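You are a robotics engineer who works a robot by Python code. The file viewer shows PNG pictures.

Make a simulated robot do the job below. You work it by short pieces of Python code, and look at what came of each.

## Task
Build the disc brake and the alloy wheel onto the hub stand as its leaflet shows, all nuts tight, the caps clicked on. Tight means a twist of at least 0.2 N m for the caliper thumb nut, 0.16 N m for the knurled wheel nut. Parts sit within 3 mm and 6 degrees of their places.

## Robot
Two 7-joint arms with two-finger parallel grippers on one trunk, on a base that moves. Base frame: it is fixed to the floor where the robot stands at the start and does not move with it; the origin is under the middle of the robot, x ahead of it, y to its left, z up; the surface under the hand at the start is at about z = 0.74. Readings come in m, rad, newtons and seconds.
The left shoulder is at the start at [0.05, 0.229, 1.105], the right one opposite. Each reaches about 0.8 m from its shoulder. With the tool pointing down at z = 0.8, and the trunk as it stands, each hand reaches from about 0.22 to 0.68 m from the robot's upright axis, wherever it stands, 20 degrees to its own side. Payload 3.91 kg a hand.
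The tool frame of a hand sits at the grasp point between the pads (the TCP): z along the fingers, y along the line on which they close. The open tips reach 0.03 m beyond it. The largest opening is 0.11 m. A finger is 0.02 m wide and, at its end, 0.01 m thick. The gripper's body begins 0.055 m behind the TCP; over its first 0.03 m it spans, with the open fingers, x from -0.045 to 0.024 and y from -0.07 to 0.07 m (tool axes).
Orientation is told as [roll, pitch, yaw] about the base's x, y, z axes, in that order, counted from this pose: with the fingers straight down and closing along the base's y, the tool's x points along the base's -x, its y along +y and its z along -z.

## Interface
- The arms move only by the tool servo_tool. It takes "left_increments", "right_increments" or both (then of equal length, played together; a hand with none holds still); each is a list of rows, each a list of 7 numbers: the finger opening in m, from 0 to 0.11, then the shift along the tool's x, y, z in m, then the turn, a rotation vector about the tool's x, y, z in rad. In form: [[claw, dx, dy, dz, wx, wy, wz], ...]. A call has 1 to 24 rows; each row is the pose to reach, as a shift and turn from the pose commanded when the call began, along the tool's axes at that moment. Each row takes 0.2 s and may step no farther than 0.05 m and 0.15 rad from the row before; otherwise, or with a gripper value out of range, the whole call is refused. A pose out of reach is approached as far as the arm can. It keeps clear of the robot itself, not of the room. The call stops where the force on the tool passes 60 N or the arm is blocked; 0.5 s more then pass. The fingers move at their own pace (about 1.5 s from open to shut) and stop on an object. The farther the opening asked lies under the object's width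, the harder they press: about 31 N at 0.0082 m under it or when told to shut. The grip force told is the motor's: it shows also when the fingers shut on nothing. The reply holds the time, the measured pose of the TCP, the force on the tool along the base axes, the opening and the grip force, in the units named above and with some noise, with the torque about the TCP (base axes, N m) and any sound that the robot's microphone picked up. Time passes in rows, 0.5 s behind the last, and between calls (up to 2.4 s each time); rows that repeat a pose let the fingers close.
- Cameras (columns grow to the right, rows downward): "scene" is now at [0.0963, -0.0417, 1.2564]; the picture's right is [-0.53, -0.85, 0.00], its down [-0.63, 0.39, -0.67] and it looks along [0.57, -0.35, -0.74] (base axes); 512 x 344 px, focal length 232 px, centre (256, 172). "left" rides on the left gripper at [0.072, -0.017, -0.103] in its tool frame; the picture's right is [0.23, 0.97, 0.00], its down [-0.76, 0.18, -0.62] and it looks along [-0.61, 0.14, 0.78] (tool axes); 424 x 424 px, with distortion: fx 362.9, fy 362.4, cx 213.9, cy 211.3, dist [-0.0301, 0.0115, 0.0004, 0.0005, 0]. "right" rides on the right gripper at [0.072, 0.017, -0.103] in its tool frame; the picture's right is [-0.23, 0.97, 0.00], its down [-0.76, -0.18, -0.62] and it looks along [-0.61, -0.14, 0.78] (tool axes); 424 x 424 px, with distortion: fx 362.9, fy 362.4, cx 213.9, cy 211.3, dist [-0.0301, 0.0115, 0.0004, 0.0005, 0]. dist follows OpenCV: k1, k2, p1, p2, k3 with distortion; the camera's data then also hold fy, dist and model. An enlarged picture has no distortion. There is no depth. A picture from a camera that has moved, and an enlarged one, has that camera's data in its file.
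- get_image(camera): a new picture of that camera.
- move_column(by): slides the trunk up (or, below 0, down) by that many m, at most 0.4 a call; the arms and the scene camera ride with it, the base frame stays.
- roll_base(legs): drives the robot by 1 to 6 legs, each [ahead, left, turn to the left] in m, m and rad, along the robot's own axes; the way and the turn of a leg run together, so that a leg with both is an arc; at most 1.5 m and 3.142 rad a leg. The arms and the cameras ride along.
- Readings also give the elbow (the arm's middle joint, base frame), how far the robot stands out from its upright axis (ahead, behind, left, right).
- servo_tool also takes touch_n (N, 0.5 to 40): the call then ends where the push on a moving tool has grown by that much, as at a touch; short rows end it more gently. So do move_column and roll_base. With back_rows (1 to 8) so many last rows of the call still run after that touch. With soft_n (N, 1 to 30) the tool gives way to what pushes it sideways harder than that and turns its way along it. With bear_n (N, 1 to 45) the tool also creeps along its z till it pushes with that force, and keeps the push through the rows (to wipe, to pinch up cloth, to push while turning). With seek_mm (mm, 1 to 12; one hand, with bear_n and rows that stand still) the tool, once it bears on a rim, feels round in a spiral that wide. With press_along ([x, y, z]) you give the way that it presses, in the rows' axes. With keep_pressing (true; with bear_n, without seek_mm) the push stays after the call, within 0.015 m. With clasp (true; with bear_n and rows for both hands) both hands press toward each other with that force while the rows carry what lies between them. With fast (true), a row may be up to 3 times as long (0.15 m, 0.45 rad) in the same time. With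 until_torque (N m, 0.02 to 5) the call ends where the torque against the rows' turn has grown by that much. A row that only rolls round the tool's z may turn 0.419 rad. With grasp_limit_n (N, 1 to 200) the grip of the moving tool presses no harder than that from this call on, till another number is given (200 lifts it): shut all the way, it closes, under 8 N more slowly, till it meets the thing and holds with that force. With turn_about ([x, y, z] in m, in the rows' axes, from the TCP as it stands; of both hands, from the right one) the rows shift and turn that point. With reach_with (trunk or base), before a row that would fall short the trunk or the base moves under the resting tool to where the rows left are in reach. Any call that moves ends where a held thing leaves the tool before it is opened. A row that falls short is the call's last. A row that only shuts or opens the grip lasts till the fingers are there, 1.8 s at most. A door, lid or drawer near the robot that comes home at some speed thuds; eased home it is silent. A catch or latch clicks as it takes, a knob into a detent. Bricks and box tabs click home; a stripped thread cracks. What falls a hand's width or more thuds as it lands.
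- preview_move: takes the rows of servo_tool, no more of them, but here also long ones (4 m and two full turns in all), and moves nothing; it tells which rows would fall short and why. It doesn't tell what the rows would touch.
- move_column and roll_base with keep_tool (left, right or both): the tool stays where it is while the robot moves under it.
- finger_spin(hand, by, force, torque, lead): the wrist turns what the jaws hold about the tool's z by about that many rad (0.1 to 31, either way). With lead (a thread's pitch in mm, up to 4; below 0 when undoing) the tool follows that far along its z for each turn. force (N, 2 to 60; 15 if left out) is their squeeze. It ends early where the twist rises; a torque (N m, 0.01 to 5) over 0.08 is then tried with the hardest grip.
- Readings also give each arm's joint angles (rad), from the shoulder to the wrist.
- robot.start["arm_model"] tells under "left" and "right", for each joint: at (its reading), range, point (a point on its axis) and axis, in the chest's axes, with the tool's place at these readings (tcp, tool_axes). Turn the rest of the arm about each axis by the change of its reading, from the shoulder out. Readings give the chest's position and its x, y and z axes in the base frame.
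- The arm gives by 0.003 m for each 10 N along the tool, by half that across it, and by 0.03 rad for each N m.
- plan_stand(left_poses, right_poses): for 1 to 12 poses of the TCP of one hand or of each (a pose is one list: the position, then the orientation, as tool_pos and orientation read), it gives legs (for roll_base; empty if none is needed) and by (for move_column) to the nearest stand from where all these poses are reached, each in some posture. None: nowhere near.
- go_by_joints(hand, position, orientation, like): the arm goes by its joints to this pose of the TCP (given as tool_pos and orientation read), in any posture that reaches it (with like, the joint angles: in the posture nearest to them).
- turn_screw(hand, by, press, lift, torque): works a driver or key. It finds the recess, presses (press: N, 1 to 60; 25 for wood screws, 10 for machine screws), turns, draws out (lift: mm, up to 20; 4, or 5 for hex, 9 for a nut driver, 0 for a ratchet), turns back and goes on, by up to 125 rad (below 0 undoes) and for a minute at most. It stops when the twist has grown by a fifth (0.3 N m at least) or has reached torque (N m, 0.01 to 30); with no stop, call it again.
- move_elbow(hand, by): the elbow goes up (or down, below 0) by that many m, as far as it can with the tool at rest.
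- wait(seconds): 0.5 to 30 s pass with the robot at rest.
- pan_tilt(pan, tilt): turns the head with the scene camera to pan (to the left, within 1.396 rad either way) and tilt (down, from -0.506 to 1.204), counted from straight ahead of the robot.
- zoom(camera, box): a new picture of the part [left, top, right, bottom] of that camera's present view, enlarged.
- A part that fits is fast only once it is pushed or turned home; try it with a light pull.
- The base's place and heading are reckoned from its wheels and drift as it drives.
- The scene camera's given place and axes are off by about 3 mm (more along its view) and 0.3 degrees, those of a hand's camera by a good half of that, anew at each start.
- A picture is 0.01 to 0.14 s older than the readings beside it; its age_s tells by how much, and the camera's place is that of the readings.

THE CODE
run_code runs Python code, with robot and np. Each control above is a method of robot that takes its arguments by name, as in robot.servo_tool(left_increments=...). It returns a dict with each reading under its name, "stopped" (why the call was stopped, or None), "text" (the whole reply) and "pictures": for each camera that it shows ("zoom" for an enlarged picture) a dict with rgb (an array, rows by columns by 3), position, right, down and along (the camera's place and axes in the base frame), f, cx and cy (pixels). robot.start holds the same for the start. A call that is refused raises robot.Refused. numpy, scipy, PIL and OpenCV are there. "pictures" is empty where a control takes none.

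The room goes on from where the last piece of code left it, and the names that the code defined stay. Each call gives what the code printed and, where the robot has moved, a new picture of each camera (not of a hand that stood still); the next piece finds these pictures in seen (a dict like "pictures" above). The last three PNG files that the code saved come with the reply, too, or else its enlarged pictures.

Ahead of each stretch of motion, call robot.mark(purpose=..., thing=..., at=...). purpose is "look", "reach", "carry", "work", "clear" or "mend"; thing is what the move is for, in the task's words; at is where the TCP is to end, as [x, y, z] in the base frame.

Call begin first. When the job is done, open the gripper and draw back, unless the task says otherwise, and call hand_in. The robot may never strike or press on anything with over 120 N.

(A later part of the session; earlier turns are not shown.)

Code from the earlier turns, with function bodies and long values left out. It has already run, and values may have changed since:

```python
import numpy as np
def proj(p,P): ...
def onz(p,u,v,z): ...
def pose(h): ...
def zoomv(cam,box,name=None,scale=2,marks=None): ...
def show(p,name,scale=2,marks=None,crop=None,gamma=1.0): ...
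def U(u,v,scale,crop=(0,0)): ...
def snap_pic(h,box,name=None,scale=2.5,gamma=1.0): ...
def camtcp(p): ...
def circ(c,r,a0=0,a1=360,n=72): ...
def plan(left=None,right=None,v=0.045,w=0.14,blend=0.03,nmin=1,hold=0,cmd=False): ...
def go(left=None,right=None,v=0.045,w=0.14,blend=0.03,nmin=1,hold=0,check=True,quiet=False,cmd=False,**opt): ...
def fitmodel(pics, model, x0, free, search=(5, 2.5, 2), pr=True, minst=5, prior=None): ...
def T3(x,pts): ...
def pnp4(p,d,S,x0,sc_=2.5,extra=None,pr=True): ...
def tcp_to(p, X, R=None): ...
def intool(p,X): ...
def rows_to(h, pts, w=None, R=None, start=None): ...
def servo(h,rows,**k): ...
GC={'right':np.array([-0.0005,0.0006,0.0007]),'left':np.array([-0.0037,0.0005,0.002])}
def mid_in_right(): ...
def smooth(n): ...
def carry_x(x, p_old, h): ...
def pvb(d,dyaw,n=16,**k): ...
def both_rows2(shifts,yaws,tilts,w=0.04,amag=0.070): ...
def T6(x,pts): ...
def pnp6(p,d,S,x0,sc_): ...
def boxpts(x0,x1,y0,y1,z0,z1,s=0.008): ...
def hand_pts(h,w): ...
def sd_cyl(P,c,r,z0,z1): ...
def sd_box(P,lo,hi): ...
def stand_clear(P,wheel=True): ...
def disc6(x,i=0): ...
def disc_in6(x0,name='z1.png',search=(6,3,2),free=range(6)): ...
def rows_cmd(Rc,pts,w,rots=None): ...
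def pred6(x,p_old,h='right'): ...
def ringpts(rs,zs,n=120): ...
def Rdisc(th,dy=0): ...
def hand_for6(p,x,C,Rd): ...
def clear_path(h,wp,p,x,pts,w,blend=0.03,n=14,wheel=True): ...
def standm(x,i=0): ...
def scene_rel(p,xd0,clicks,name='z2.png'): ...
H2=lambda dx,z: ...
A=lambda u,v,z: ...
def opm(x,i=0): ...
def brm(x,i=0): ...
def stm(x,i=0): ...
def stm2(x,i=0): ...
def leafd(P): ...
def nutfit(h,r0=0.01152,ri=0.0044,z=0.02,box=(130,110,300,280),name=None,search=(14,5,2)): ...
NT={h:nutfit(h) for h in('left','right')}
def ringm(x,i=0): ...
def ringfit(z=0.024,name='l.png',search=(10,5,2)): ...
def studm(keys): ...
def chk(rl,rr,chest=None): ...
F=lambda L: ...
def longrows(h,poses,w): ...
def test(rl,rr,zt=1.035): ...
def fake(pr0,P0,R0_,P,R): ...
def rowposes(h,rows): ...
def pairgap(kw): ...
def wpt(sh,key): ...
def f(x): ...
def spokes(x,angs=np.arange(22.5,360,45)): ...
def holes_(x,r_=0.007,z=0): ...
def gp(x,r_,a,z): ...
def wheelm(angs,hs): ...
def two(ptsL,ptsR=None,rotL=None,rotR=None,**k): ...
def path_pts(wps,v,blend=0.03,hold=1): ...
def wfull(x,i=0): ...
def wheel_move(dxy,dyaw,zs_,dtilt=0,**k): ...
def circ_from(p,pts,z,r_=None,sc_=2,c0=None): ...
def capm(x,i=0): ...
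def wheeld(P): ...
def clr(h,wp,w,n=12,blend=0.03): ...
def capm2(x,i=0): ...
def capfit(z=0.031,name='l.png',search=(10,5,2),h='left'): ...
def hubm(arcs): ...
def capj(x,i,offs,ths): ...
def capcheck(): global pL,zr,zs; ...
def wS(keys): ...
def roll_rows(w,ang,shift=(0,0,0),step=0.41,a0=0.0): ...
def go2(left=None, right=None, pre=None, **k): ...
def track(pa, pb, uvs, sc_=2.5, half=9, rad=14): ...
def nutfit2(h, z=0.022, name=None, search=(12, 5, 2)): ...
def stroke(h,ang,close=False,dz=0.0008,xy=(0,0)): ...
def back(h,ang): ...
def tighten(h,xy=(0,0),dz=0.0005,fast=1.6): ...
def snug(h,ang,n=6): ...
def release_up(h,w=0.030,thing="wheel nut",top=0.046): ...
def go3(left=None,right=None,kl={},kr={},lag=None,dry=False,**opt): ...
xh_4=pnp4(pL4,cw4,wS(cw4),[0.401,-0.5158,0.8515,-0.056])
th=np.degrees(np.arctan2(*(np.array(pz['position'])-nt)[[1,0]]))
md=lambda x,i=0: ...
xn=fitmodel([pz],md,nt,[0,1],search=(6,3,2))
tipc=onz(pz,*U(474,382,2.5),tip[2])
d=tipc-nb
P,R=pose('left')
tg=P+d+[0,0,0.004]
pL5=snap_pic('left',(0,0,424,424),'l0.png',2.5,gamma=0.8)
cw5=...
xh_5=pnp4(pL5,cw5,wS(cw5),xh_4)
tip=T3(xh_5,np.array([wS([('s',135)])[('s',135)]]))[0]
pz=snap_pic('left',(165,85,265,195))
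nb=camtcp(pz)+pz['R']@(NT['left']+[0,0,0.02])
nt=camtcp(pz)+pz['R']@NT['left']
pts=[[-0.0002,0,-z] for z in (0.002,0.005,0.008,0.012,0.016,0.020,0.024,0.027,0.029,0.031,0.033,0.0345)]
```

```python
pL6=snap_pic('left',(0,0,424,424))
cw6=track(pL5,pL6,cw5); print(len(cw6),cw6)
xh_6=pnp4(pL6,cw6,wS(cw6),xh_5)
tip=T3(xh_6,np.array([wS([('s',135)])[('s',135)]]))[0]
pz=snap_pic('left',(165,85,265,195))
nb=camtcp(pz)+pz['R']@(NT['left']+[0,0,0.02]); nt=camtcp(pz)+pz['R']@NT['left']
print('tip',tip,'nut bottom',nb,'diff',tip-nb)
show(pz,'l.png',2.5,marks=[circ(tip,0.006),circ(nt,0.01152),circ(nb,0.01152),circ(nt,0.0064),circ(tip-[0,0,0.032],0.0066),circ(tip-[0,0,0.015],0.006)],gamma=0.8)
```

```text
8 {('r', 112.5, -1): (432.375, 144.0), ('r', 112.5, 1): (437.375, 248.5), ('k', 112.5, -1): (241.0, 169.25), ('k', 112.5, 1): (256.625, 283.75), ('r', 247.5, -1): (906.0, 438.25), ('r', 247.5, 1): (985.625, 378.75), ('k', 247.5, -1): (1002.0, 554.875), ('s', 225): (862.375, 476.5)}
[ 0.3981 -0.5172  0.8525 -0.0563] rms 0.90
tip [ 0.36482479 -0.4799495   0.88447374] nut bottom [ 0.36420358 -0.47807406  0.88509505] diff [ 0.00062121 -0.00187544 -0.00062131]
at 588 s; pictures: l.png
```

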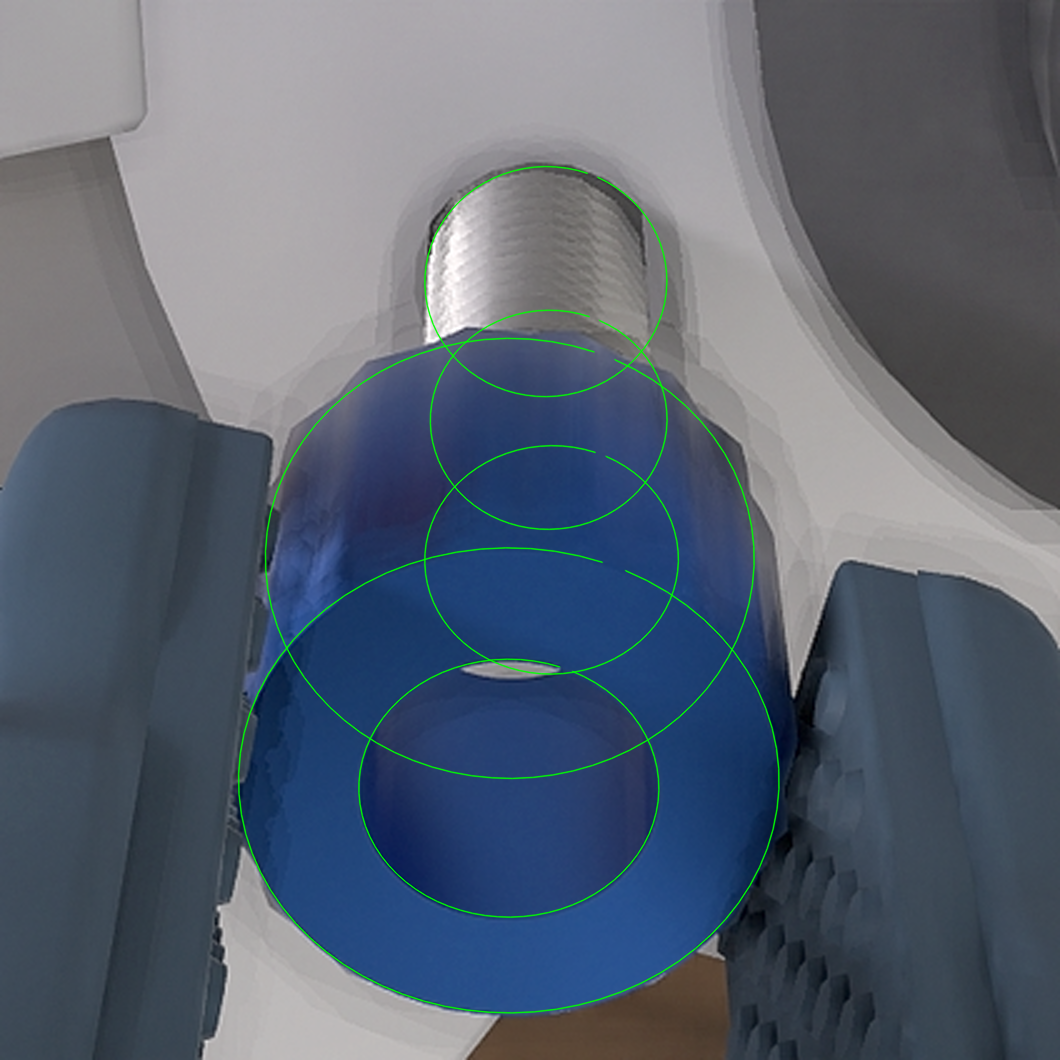

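```python
dx,dy=0.0009,-0.0014
pts=[[dx,dy,0.0003],[dx,dy,0.0]]+[[dx,dy,-z] for z in (0.0015,0.004,0.008,0.012,0.016,0.020,0.023,0.025,0.027,0.029,0.0305)]
r=servo('left',rows_to('left',pts),touch_n=5)
print(nutfit2('left',z=0.021))
```

```text
t 591.4 stopped: stopped in row 13 (left hand): the force on the tool changed by as much as was asked; the commanded pose now lies on the row's line, as far along as the tool got
  left p [ 0.3681 -0.4777  0.8993] o [-3.000e-03  1.000e-03 -3.033e+00] F [1.3, 3.9, 0.8] T [0.01, 0.02, 0.01] w 0.0232 gf 24.6 q [ 1.56 -0.39 -1.63  0.56 -1.53  1.54  2.75]
  > left joints allow a turn about the tool's z of: [5.76, -0.175]
  > stopped in row 13 (left hand): the force on the tool changed by as much as was asked; the commanded pose now lies on the row's line, as far along as the tool got
left nut top from GC [-0.0005 -0.0002  0.0222] stud stands out 0.0066
(array([-0.00049494, -0.00020994,  0.02217256]), np.float64(0.006600000000000002))
at 591 s; pictures: scene, left, l.png
```

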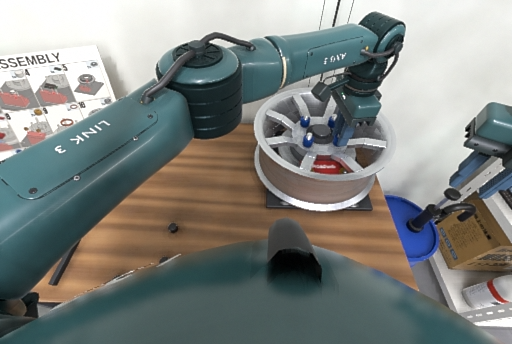

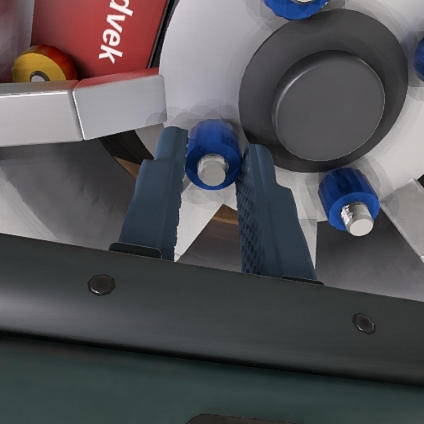

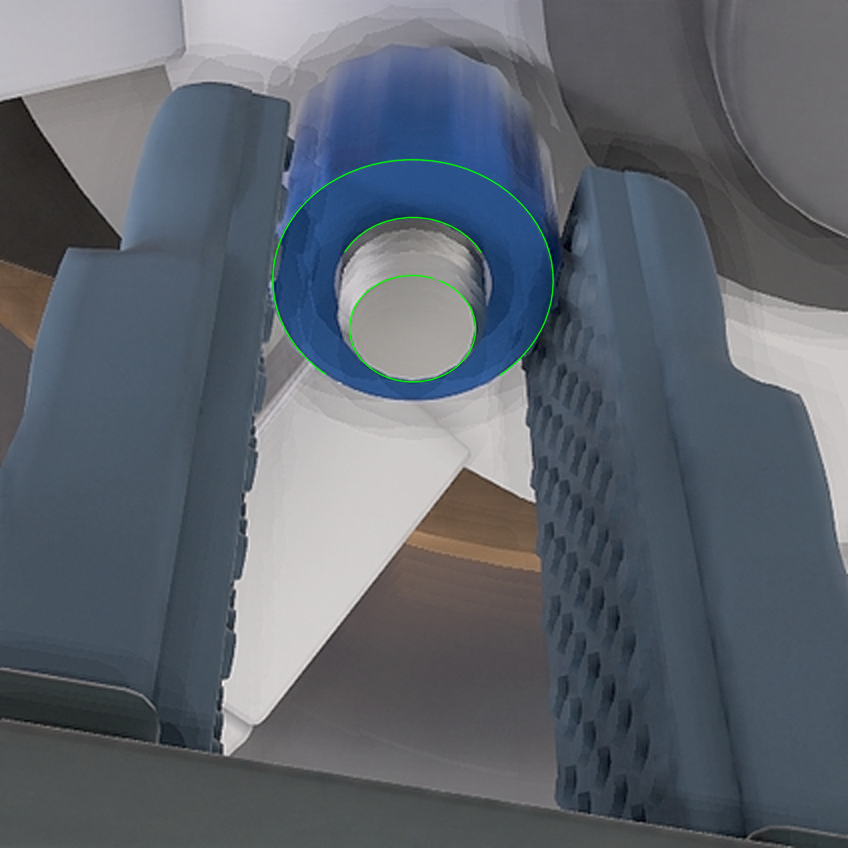

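```python
robot.mark(purpose="work", thing="knurled wheel nut", at=[0.368,-0.4775,0.897])
r=stroke('left',5.5,xy=(0.0002,-0.0006))
print(nutfit2('left'))
```

```text
t 594.9 stopped: None
  left p [ 0.368  -0.4776  0.8984] o [-3.000e-03 -2.000e-03 -2.254e+00] F [-2.1, 2.1, -2.8] T [-0.02, 0.05, 0.01] w 0.0232 gf 24.5 q [ 1.56 -0.38 -1.62  0.58 -1.54  1.54 -2.74]
  > left joints allow a turn about the tool's z of: [0.175, -5.76]
   turned 5.5
left nut top from GC [-0.0004 -0.0001  0.0221] stud stands out 0.0076
(array([-0.00040292, -0.00012654,  0.02207765]), np.float64(0.007600000000000002))
at 595 s; pictures: scene, left, l.png
```

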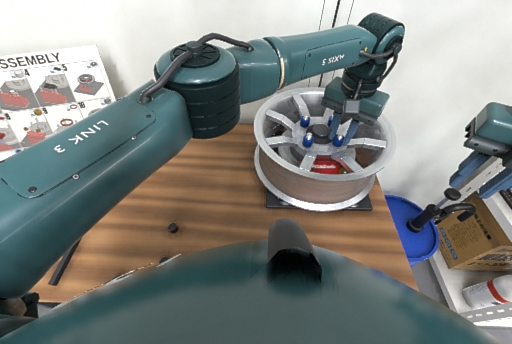

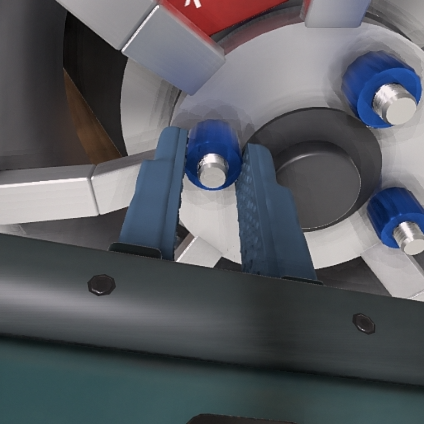

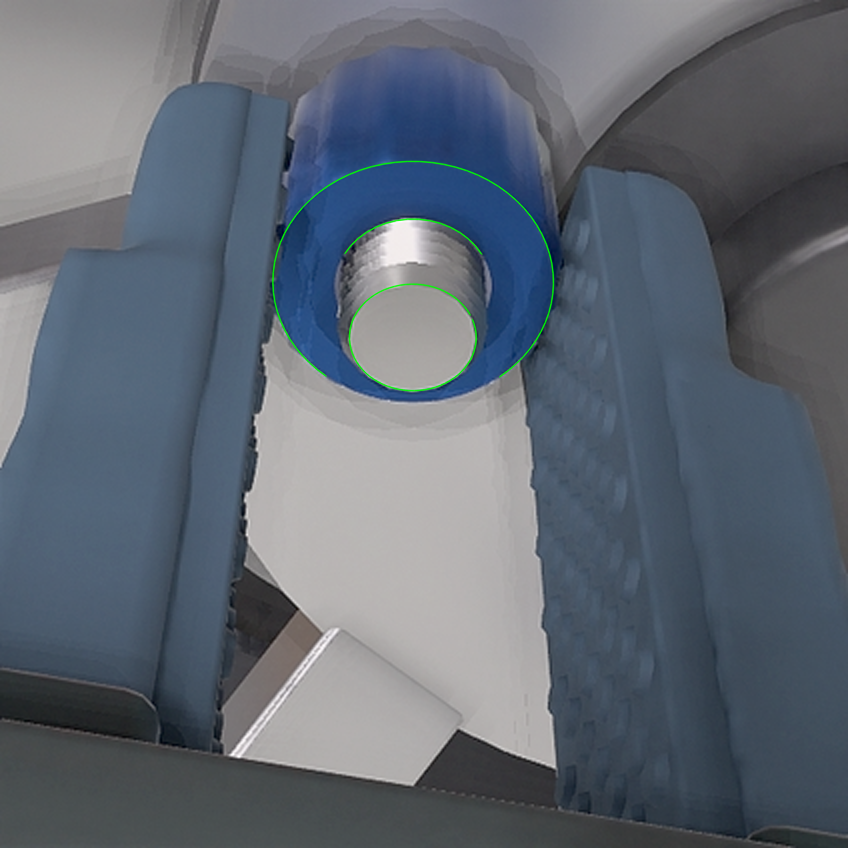

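```python
r=back('left',5.5)
r=stroke('left',5.5,close=True,dz=0.0014)
print(nutfit2('left'))
```

```text
t 598.9 stopped: None
  left p [ 0.3673 -0.4775  0.8994] o [ 4.000e-03  3.000e-03 -3.032e+00] F [0.0, 0.5, -0.4] T [-0.02, -0.02, 0.02] w 0.0305 gf 0.0 q [ 1.57 -0.39 -1.66  0.57 -1.5   1.52  2.76]
  > left joints allow a turn about the tool's z of: [5.76, -0.175]
t 602.8 stopped: None
  left p [ 0.3681 -0.4769  0.8964] o [ 0.    -0.004 -2.255] F [-2.5, 2.7, 0.0] T [0.16, 0.06, 0.03] w 0.0237 gf 30.6 q [ 1.56 -0.38 -1.63  0.59 -1.53  1.53 -2.74]
  > left joints allow a turn about the tool's z of: [0.175, -5.76]
   turned 5.5
left nut top from GC [-0.0004 -0.0003  0.0222] stud stands out 0.0092
(array([-0.00042403, -0.00029113,  0.02219202]), np.float64(0.009200000000000003))
at 603 s; pictures: scene, l.png
```

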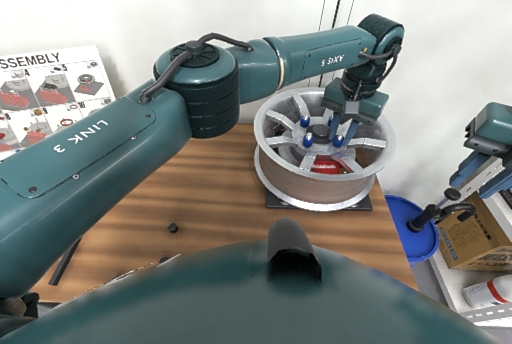

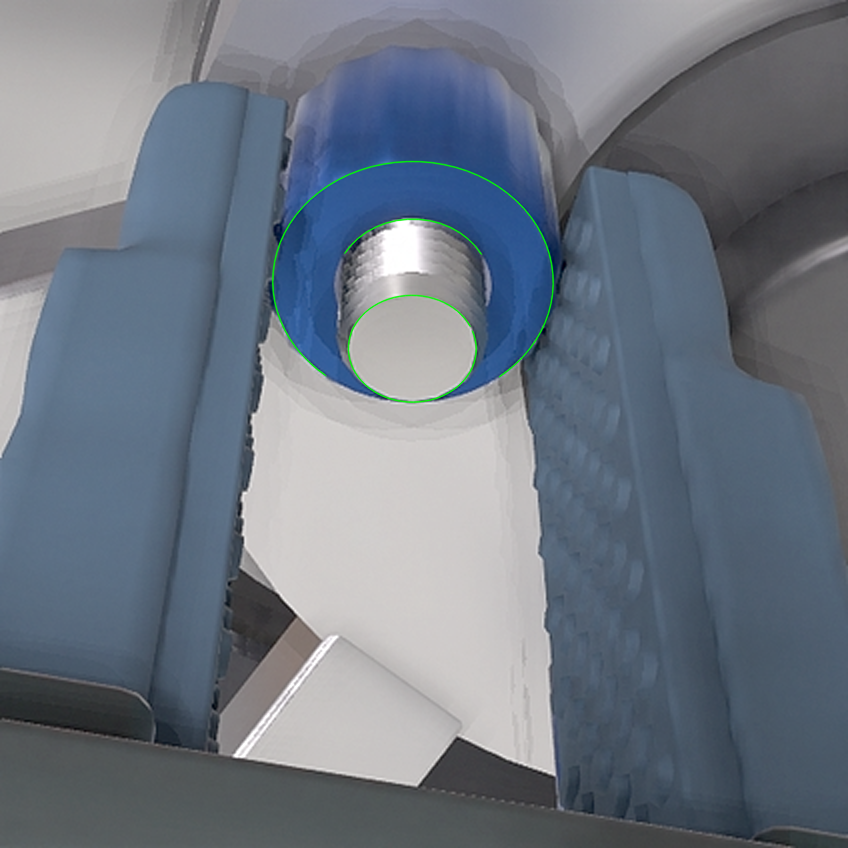

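```python
r=back('left',5.5)
r=stroke('left',5.5,close=True,dz=0.0008,xy=(0,-0.0003))
print(nutfit2('left'))
```

```text
t 606.8 stopped: None
  left p [ 0.3663 -0.4781  0.8984] o [ 3.000e-03  4.000e-03 -3.029e+00] F [1.2, 0.4, -0.6] T [-0.02, 0.0, 0.0] w 0.0297 gf 0.1 q [ 1.58 -0.39 -1.68  0.57 -1.48  1.52  2.76]
  > left joints allow a turn about the tool's z of: [5.76, -0.175]
t 611.1 stopped: None
  left p [ 0.3671 -0.4791  0.8944] o [-1.000e-03 -6.000e-03 -2.256e+00] F [-4.0, 0.7, -0.2] T [-0.03, 0.02, 0.04] w 0.0234 gf 24.5 q [ 1.56 -0.38 -1.64  0.6  -1.53  1.52 -2.74]
  > left joints allow a turn about the tool's z of: [0.175, -5.76]
   turned 5.5
left nut top from GC [-0.0004 -0.0002  0.0217] stud stands out 0.0104
(array([-0.00044842, -0.00019538,  0.02170746]), np.float64(0.010400000000000003))
at 611 s; pictures: scene, l.png
```

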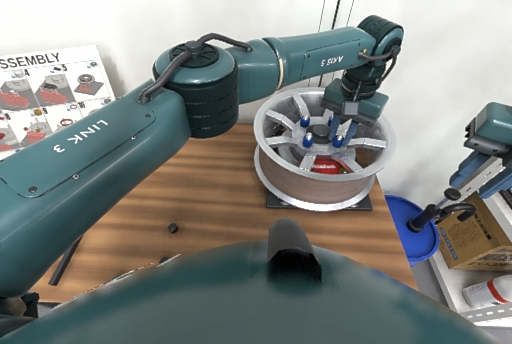

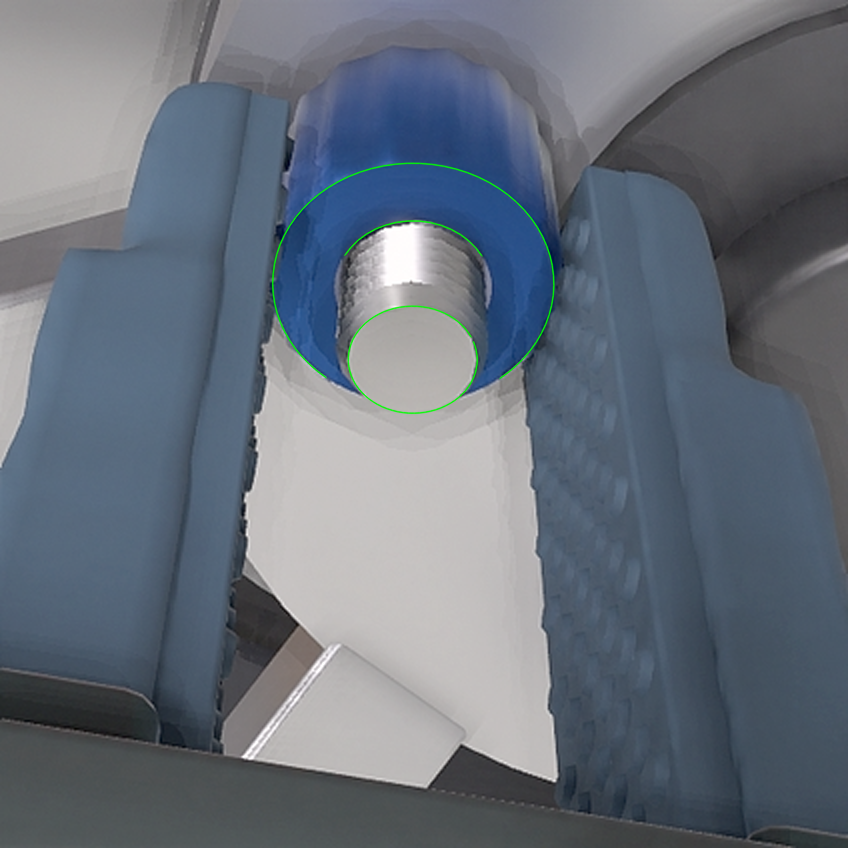

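```python
r=back('left',4.0)
r=tighten('left',dz=0.0002)
print(nutfit2('left'))
```

```text
t 614.8 stopped: None
  left p [ 0.3688 -0.4777  0.8969] o [1.000e-03 3.000e-03 1.751e+00] F [-0.8, -0.6, -0.3] T [0.02, 0.01, -0.01] w 0.0304 gf 0.0 q [ 1.57 -0.38 -1.67  0.6  -1.49  1.51  1.27]
  > left joints allow a turn about the tool's z of: [4.189, -1.745]
t 618.0 stopped: stopped in row 13 (left hand): the torque grew by the amount asked; the commanded pose is now the measured one
  left p [ 0.367  -0.4782  0.896 ] o [ 0.    -0.007 -0.291] F [0.9, 0.0, -0.2] T [0.03, -0.06, -0.02] w 0.0235 gf 29.4 q [ 1.56 -0.39 -1.65  0.57 -1.51  1.53 -0.78]
  > left joints allow a turn about the tool's z of: [2.094, -3.665]
  > stopped in row 13 (left hand): the torque grew by the amount asked; the commanded pose is now the measured one
   turned 2.05
left nut top from GC [-0.0006  0.      0.0234] stud stands out 0.0100
(array([-6.16863156e-04,  5.37912493e-06,  2.34028203e-02]), np.float64(0.010000000000000002))
at 618 s; pictures: scene, left, l.png
```

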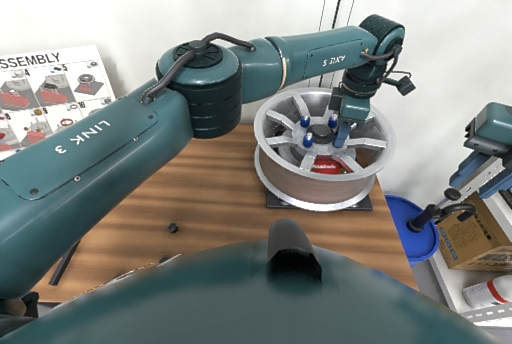

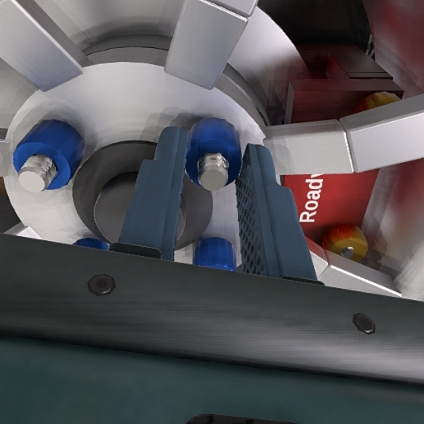

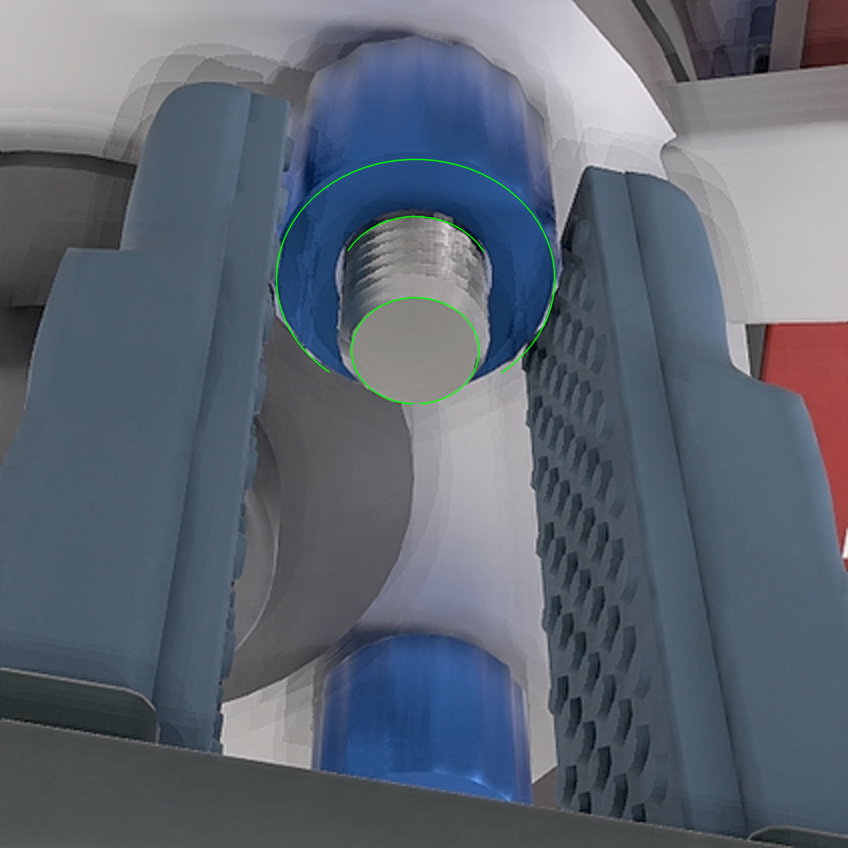

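```python
r=snug('left',0.5,n=9)
```

```text
t 620.9 stopped: None
  left p [ 0.3674 -0.477   0.8959] o [-0.005 -0.002 -0.787] F [-2.1, -3.0, 0.0] T [-0.04, -0.01, 0.09] w 0.0239 gf 30.7 q [ 1.57 -0.38 -1.65  0.6  -1.52  1.52 -1.26]
  > left joints allow a turn about the tool's z of: [1.745, -4.189]
   turned 0.48 torque 0.09
at 621 s; pictures: scene, left
```

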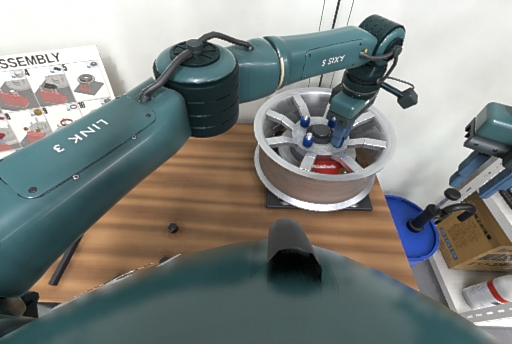

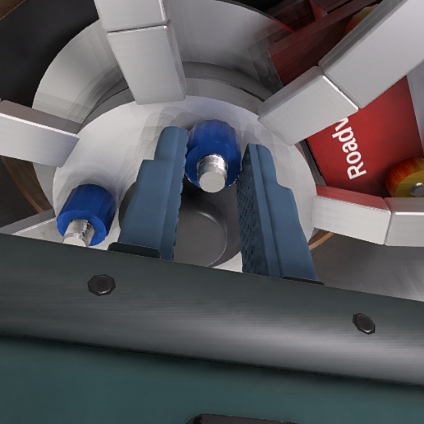

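```python
r=snug('left',0.36,n=7)
```

```text
t 622.9 stopped: None
  left p [ 0.3678 -0.4775  0.8959] o [-1.000e-03 -4.000e-03 -1.135e+00] F [0.1, -0.2, 0.5] T [0.0, 0.01, 0.28] w 0.0239 gf 30.8 q [ 1.56 -0.39 -1.65  0.58 -1.52  1.52 -1.62]
  > left joints allow a turn about the tool's z of: [1.222, -4.538]
   turned 0.36 torque 0.28
at 623 s; pictures: scene, left
```

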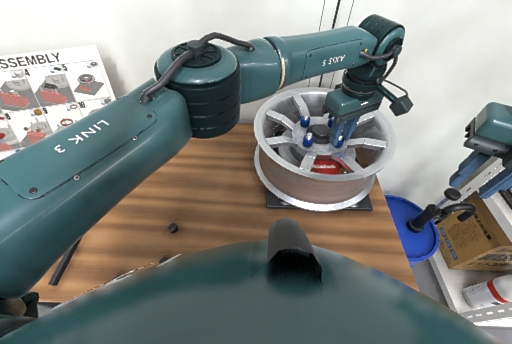

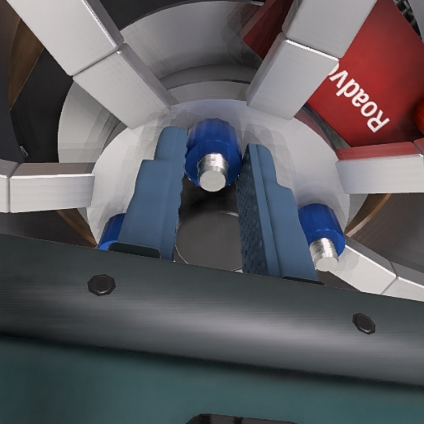

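```python
ps=zoomv('scene',[140,205,220,275],'s.png',2)
print(ps['rgb'].shape)
for c in [(0.705,-0.21),(0.755,-0.243),(0.755,-0.322),(0.84,-0.21)]:
    print(c,proj(ps,[c[0],c[1],0.7536])*2)
print(onz(ps,*U(355,285,2),0.7536))
```

```text
(344, 512, 3)
(0.705, -0.21) [[555.28439377 724.33571926]]
(0.755, -0.243) [[345.54215839 563.26664141]]
(0.755, -0.322) [[422.95146678 216.88759912]]
(0.84, -0.21) [[-113.04591935  738.98192302]]
[ 0.76723643 -0.30560367  0.7536    ]
at 623 s; pictures: s.png
```

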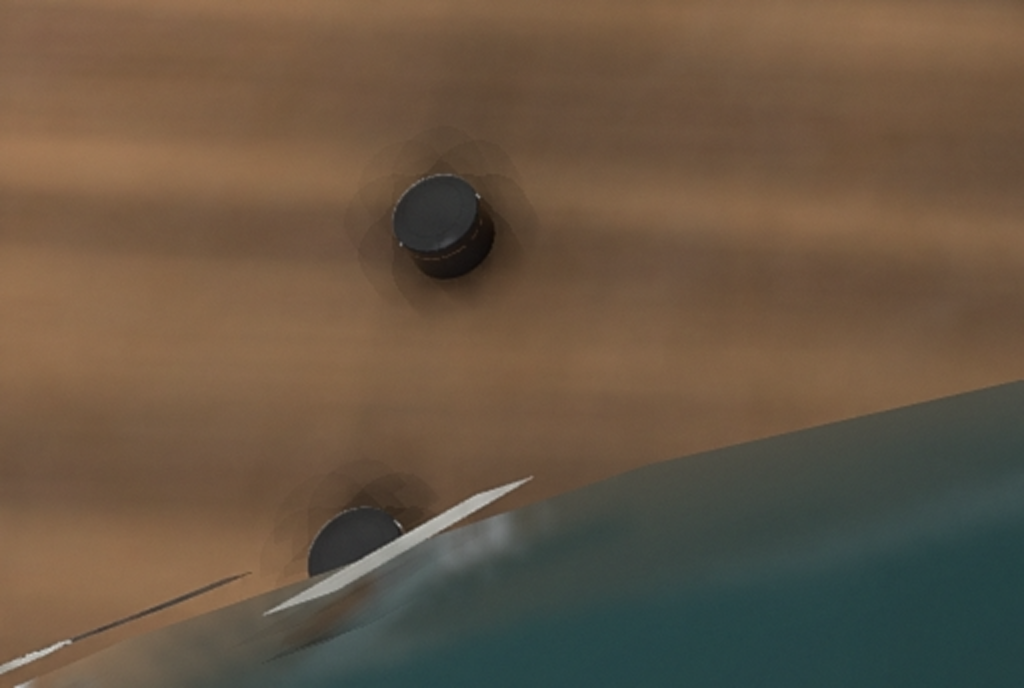

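```python
capC=onz(ps,*U(436,212,2),0.7536); print(capC)
P,R=pose('left')
wl=[(P+[0,0,0.035],None,0.030),((0.40,-0.46,0.955),None,0.036),((0.60,-0.375,0.955),None,0.04),((0.73,-0.33,0.89),None,0.04),((capC[0],capC[1],0.828),None,0.04)]
print(clr('left',wl,0.036,n=20))
kw=plan(left=wl,blend=0.02); print(len(kw['left_increments'])); print(robot.preview_move(**kw)['text'])
print(np.round(kw['left_increments'],3)[:6])
```

```text
[ 0.75234927 -0.32331554  0.7536    ]
[-0.015, 0.01, 0.03, 0.04, 0.044, 0.044, 0.044, 0.044, 0.044, 0.044, 0.05, 0.064, 0.08, 0.099, 0.122, 0.143, 0.156, 0.166, 0.171, 0.178]
13
every row is in reach
[[ 0.03  -0.     0.001 -0.022  0.     0.     0.   ]
 [ 0.036  0.001  0.029 -0.053  0.     0.     0.   ]
 [ 0.04   0.001  0.071 -0.059  0.     0.     0.   ]
 [ 0.04  -0.001  0.115 -0.059  0.     0.     0.   ]
 [ 0.04  -0.002  0.159 -0.059  0.     0.     0.   ]
 [ 0.04  -0.004  0.203 -0.059  0.     0.     0.   ]]
at 623 s; pictures: scene
```

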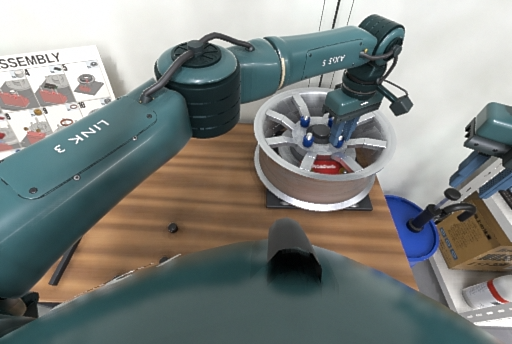

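```python
release_up('left')
robot.mark(purpose="reach",thing="black nut cap",at=[float(capC[0]),float(capC[1]),0.774])
wl=[((0.40,-0.462,0.955),None,0.04),((0.60,-0.375,0.955),None,0.04),((0.73,-0.332,0.89),None,0.04),((capC[0],capC[1],0.828),None,0.04)]
r=go(left=wl,hold=1)
pc1=snap_pic('left',(120,10,310,200),'l.png',2.5,gamma=0.7)
```

```text
t 624.7 stopped: None
  left p [ 0.3657 -0.4752  0.9417] o [-0.002 -0.002 -1.143] F [-0.3, 0.1, -0.6] T [0.01, 0.02, 0.03] w 0.0298 gf 0.1 q [ 1.65 -0.39 -1.6   0.58 -1.48  1.59 -1.63]
  > left joints allow a turn about the tool's z of: [1.222, -4.538]
t 627.7 stopped: None
  left p [ 0.7526 -0.3282  0.8308] o [-0.002  0.    -1.143] F [0.0, -0.3, -0.1] T [0.0, 0.0, -0.01] w 0.0394 gf 0.1 q [ 1.46  1.1  -1.77  2.31 -1.81  1.39 -1.35]
  > left joints allow a turn about the tool's z of: [1.571, -4.363]
at 628 s; pictures: scene, left, l.png
```

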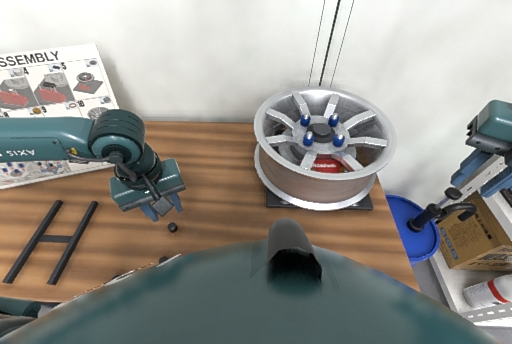

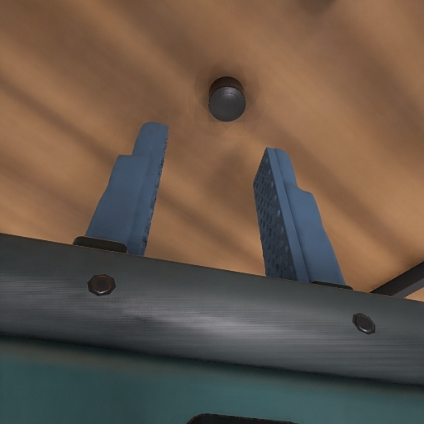

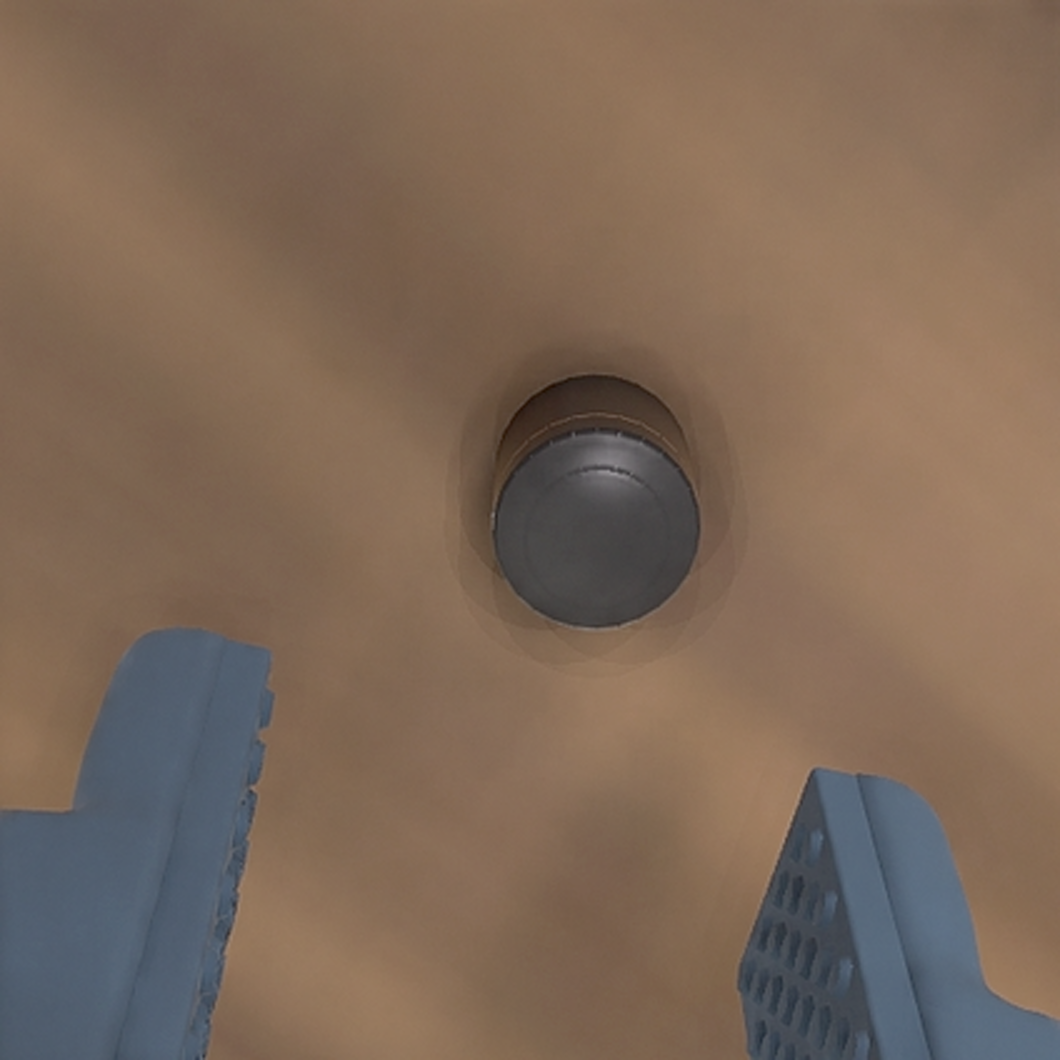

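```python
def bcap_fit(p,c0,free=(0,1,3,4),r0=0.00985,h0=0.0146,name='l.png',search=(12,5,2)):
    th=np.degrees(np.arctan2(*(np.array(p['position'])-c0)[[1,0]]))
    md=lambda x,i=0:[(circ([x[0],x[1],x[2]],x[3],th+75,th+285,n=50),False,0),(circ([x[0],x[1],x[2]-x[4]],x[3],th-70,th+70,n=30),False,0)]
    x=fitmodel([p],md,[c0[0],c0[1],c0[2],r0,h0],list(free),search=search)
    show(p,name,2.5,marks=[m[0] for m in md(x)]+[circ(x[:3],x[3])],gamma=0.7); return x
c0=onz(pc1,*U(596,530,2.5),0.7536); print(c0)
xc1=bcap_fit(pc1,c0)
```

```text
[ 0.7576421  -0.32294842  0.7536    ]
fit n 78 mad px 0.05 [ 0.7576 -0.323   0.7536  0.0097  0.0142]
at 628 s; pictures: l.png
```

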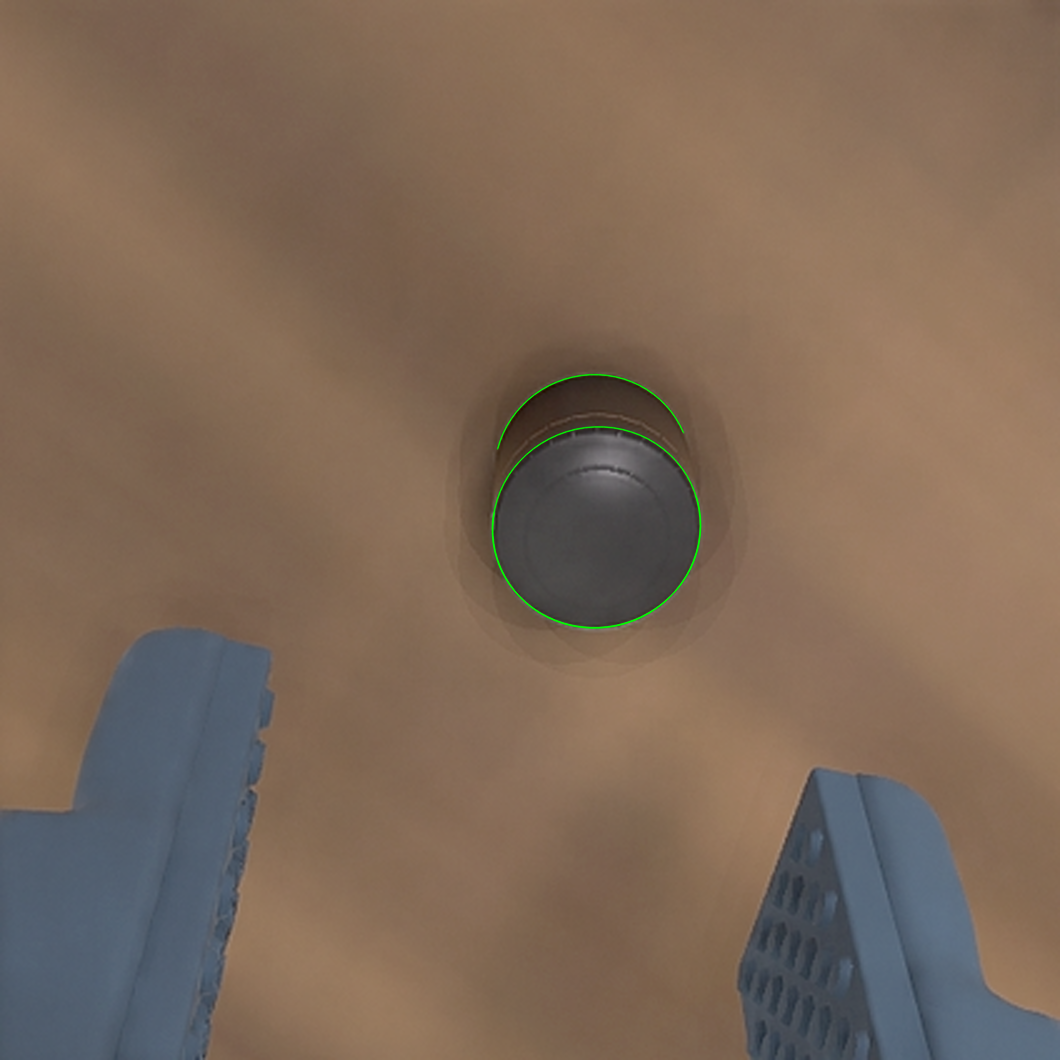

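```python
tg=tcp_to(pc1,xc1[:3]+[0,0,0.020]); P,R=pose('left'); print(tg,tg-P)
r=go(left=[(tg+[0,0,0.022],None,0.032),(tg,None,0.032)],v=0.016,blend=0.012,hold=1)
pc2=snap_pic('left',(130,90,300,260))
xc2_=bcap_fit(pc2,xc1[:3],free=(0,1,2),r0=xc1[3],h0=xc1[4],search=(20,8,3,2))
print('from GC',intool(pc2,xc2_[:3])-GC['left'])
```

```text
[ 0.75539947 -0.32075189  0.77523479] [ 0.00279947  0.00744811 -0.05556521]
t 628.9 stopped: None
  left p [ 0.7573 -0.3196  0.7745] o [ 0.     0.    -1.145] F [0.0, -0.4, 0.2] T [0.0, 0.01, 0.01] w 0.0319 gf 0.1 q [ 1.33  1.08 -1.85  2.26 -1.99  1.28 -1.33]
  > left joints allow a turn about the tool's z of: [1.745, -4.363]
fit n 80 mad px 0.23 [ 0.7582 -0.3241  0.7528  0.0097  0.0142]
from GC [-0.00072241 -0.00249795  0.01978049]
at 629 s; pictures: scene, left, l.png
```

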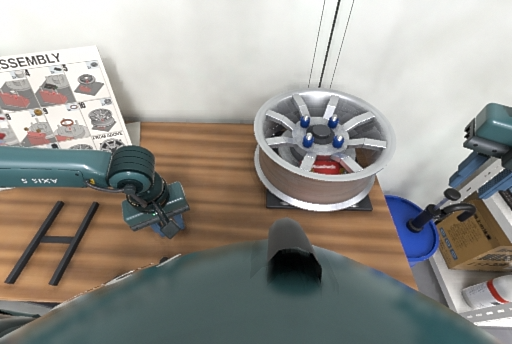

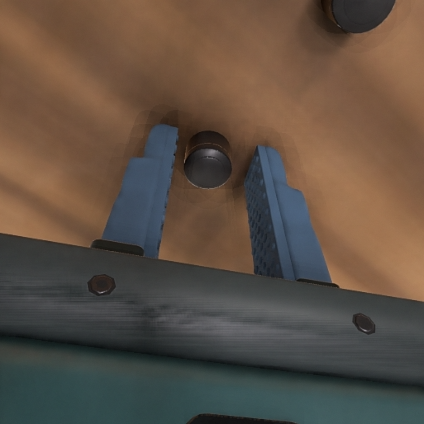

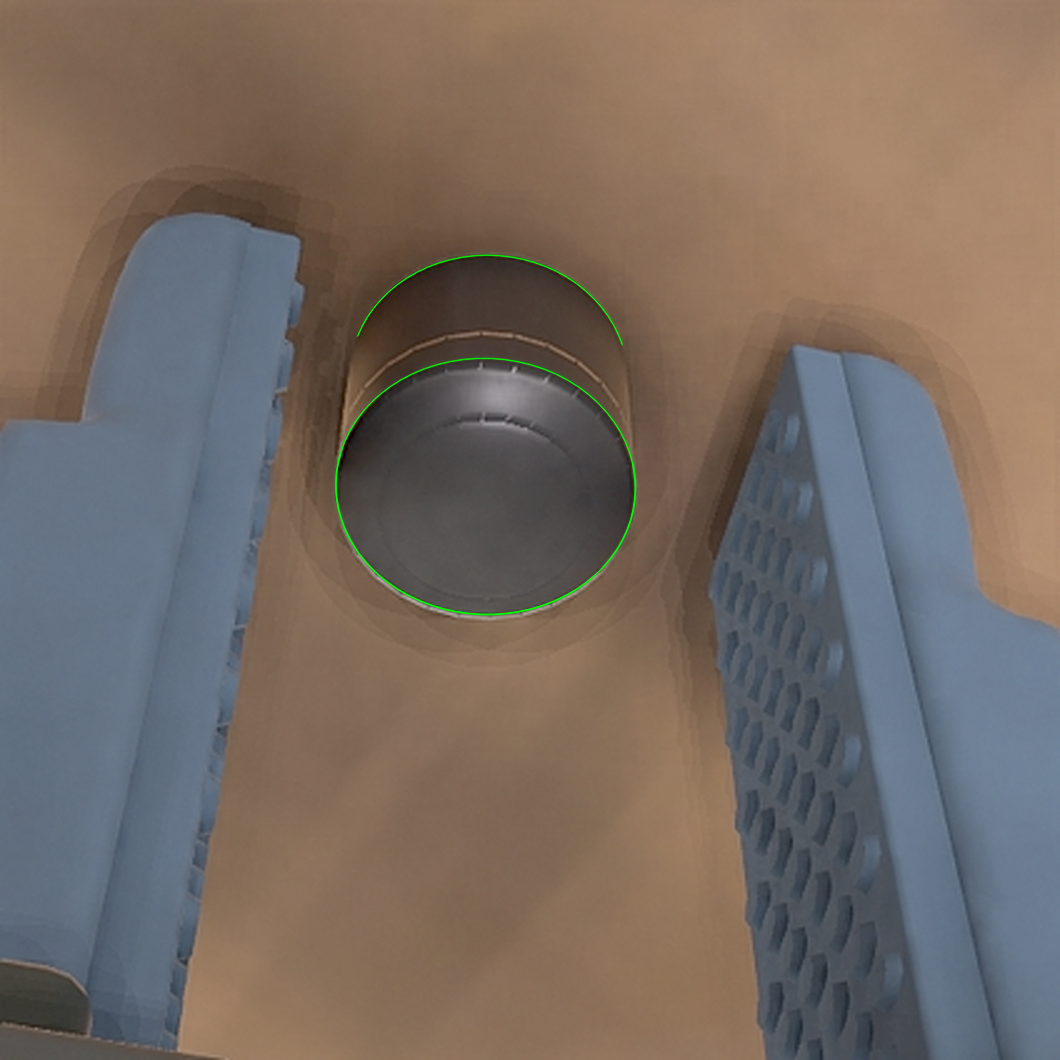

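```python
CW=0.0125
r=servo('left',[[0.026,-0.0005,-0.002,0.0003,0,0,0]]+[[CW,-0.0005,-0.002,0.0003,0,0,0]]*2)
def held_cap(h,name=None,z=0.0195):
    p=snap_pic(h,(130,90,300,260)); c=camtcp(p)+p['R']@(GC[h]+[0,0,z])
    x=bcap_fit(p,c,free=(0,1,2),r0=xc1[3],h0=xc1[4],search=(14,6,3,2),name=name or h[0]+'.png')
    NT[h]=intool(p,x[:3]); print('from GC',(NT[h]-GC[h]).round(4)); return p
pc3=held_cap('left')
```

```text
t 630.1 stopped: None
  left p [ 0.7556 -0.3207  0.7746] o [-0.002  0.    -1.145] F [1.1, -0.4, 0.7] T [0.0, 0.0, 0.0] w 0.0183 gf 18.5 q [ 1.33  1.07 -1.85  2.25 -1.98  1.28 -1.33]
  > left joints allow a turn about the tool's z of: [1.745, -4.363]
fit n 66 mad px 0.23 [ 0.7577 -0.3226  0.7535  0.0097  0.0142]
from GC [-0.0002 -0.0002  0.0199]
at 630 s; pictures: scene, left, l.png
```

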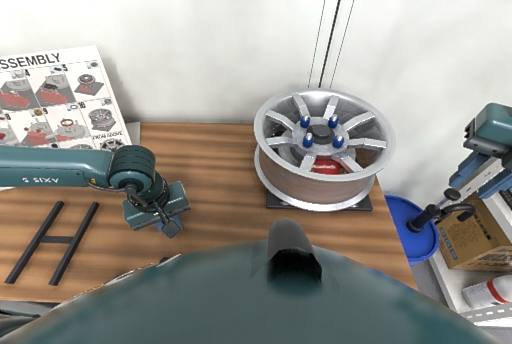

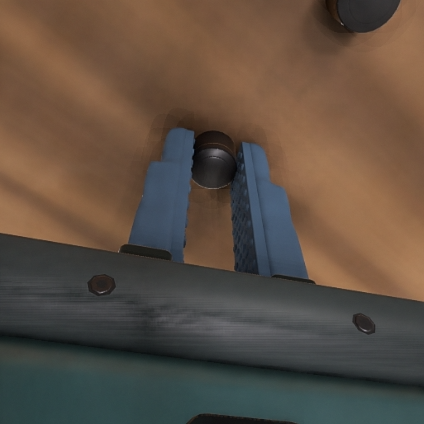

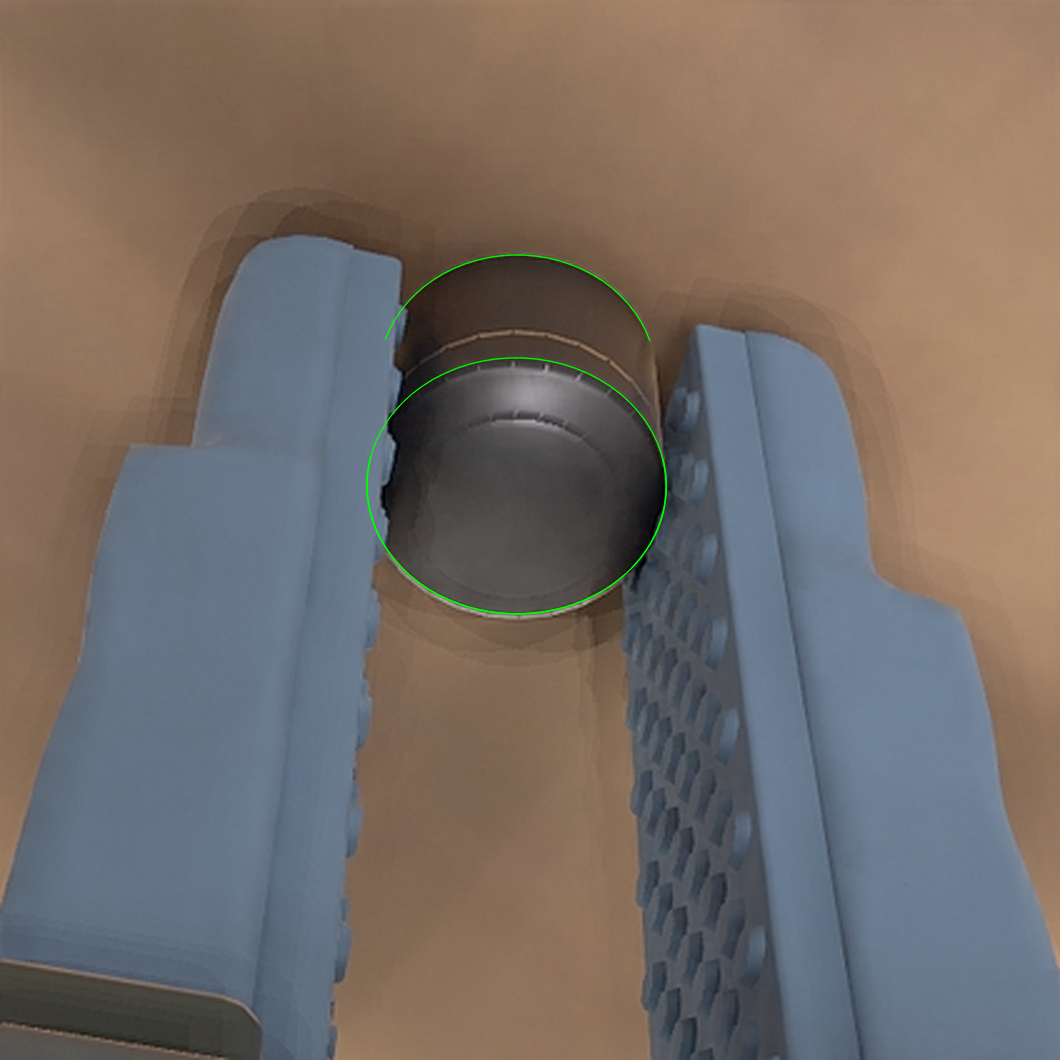

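```python
CW=0.009
P,R=pose('left')
hov=np.array([0.3678,-0.4775,0.9526])
wl=[(P+[0,0,0.05],None,CW),((0.70,-0.345,0.91),None,CW),((0.60,-0.385,0.955),None,CW),((0.42,-0.458,0.96),None,CW),(hov,None,CW)]
print(clr('left',wl,0.02,n=20))
robot.mark(purpose="carry",thing="black nut cap",at=[0.3678,-0.4775,0.907])
r=go(left=wl,hold=1)
pc4=snap_pic('left',(0,0,424,424),'l0.png',2.5,gamma=0.8)
pc4z=snap_pic('left',(160,70,270,195),'l.png',2.5,gamma=0.8)
```

```text
[0.182, 0.182, 0.176, 0.165, 0.155, 0.148, 0.14, 0.124, 0.101, 0.081, 0.063, 0.049, 0.046, 0.046, 0.047, 0.048, 0.048, 0.048, 0.045, 0.042]
t 633.3 stopped: None
  left p [ 0.3661 -0.4745  0.9496] o [-0.002 -0.002 -1.145] F [0.1, -0.4, -0.6] T [0.0, -0.02, -0.03] w 0.0181 gf 30.9 q [ 1.66 -0.39 -1.58  0.58 -1.5   1.61 -1.62]
  > left joints allow a turn about the tool's z of: [1.222, -4.538]
at 633 s; pictures: scene, left, l0.png, l.png
```

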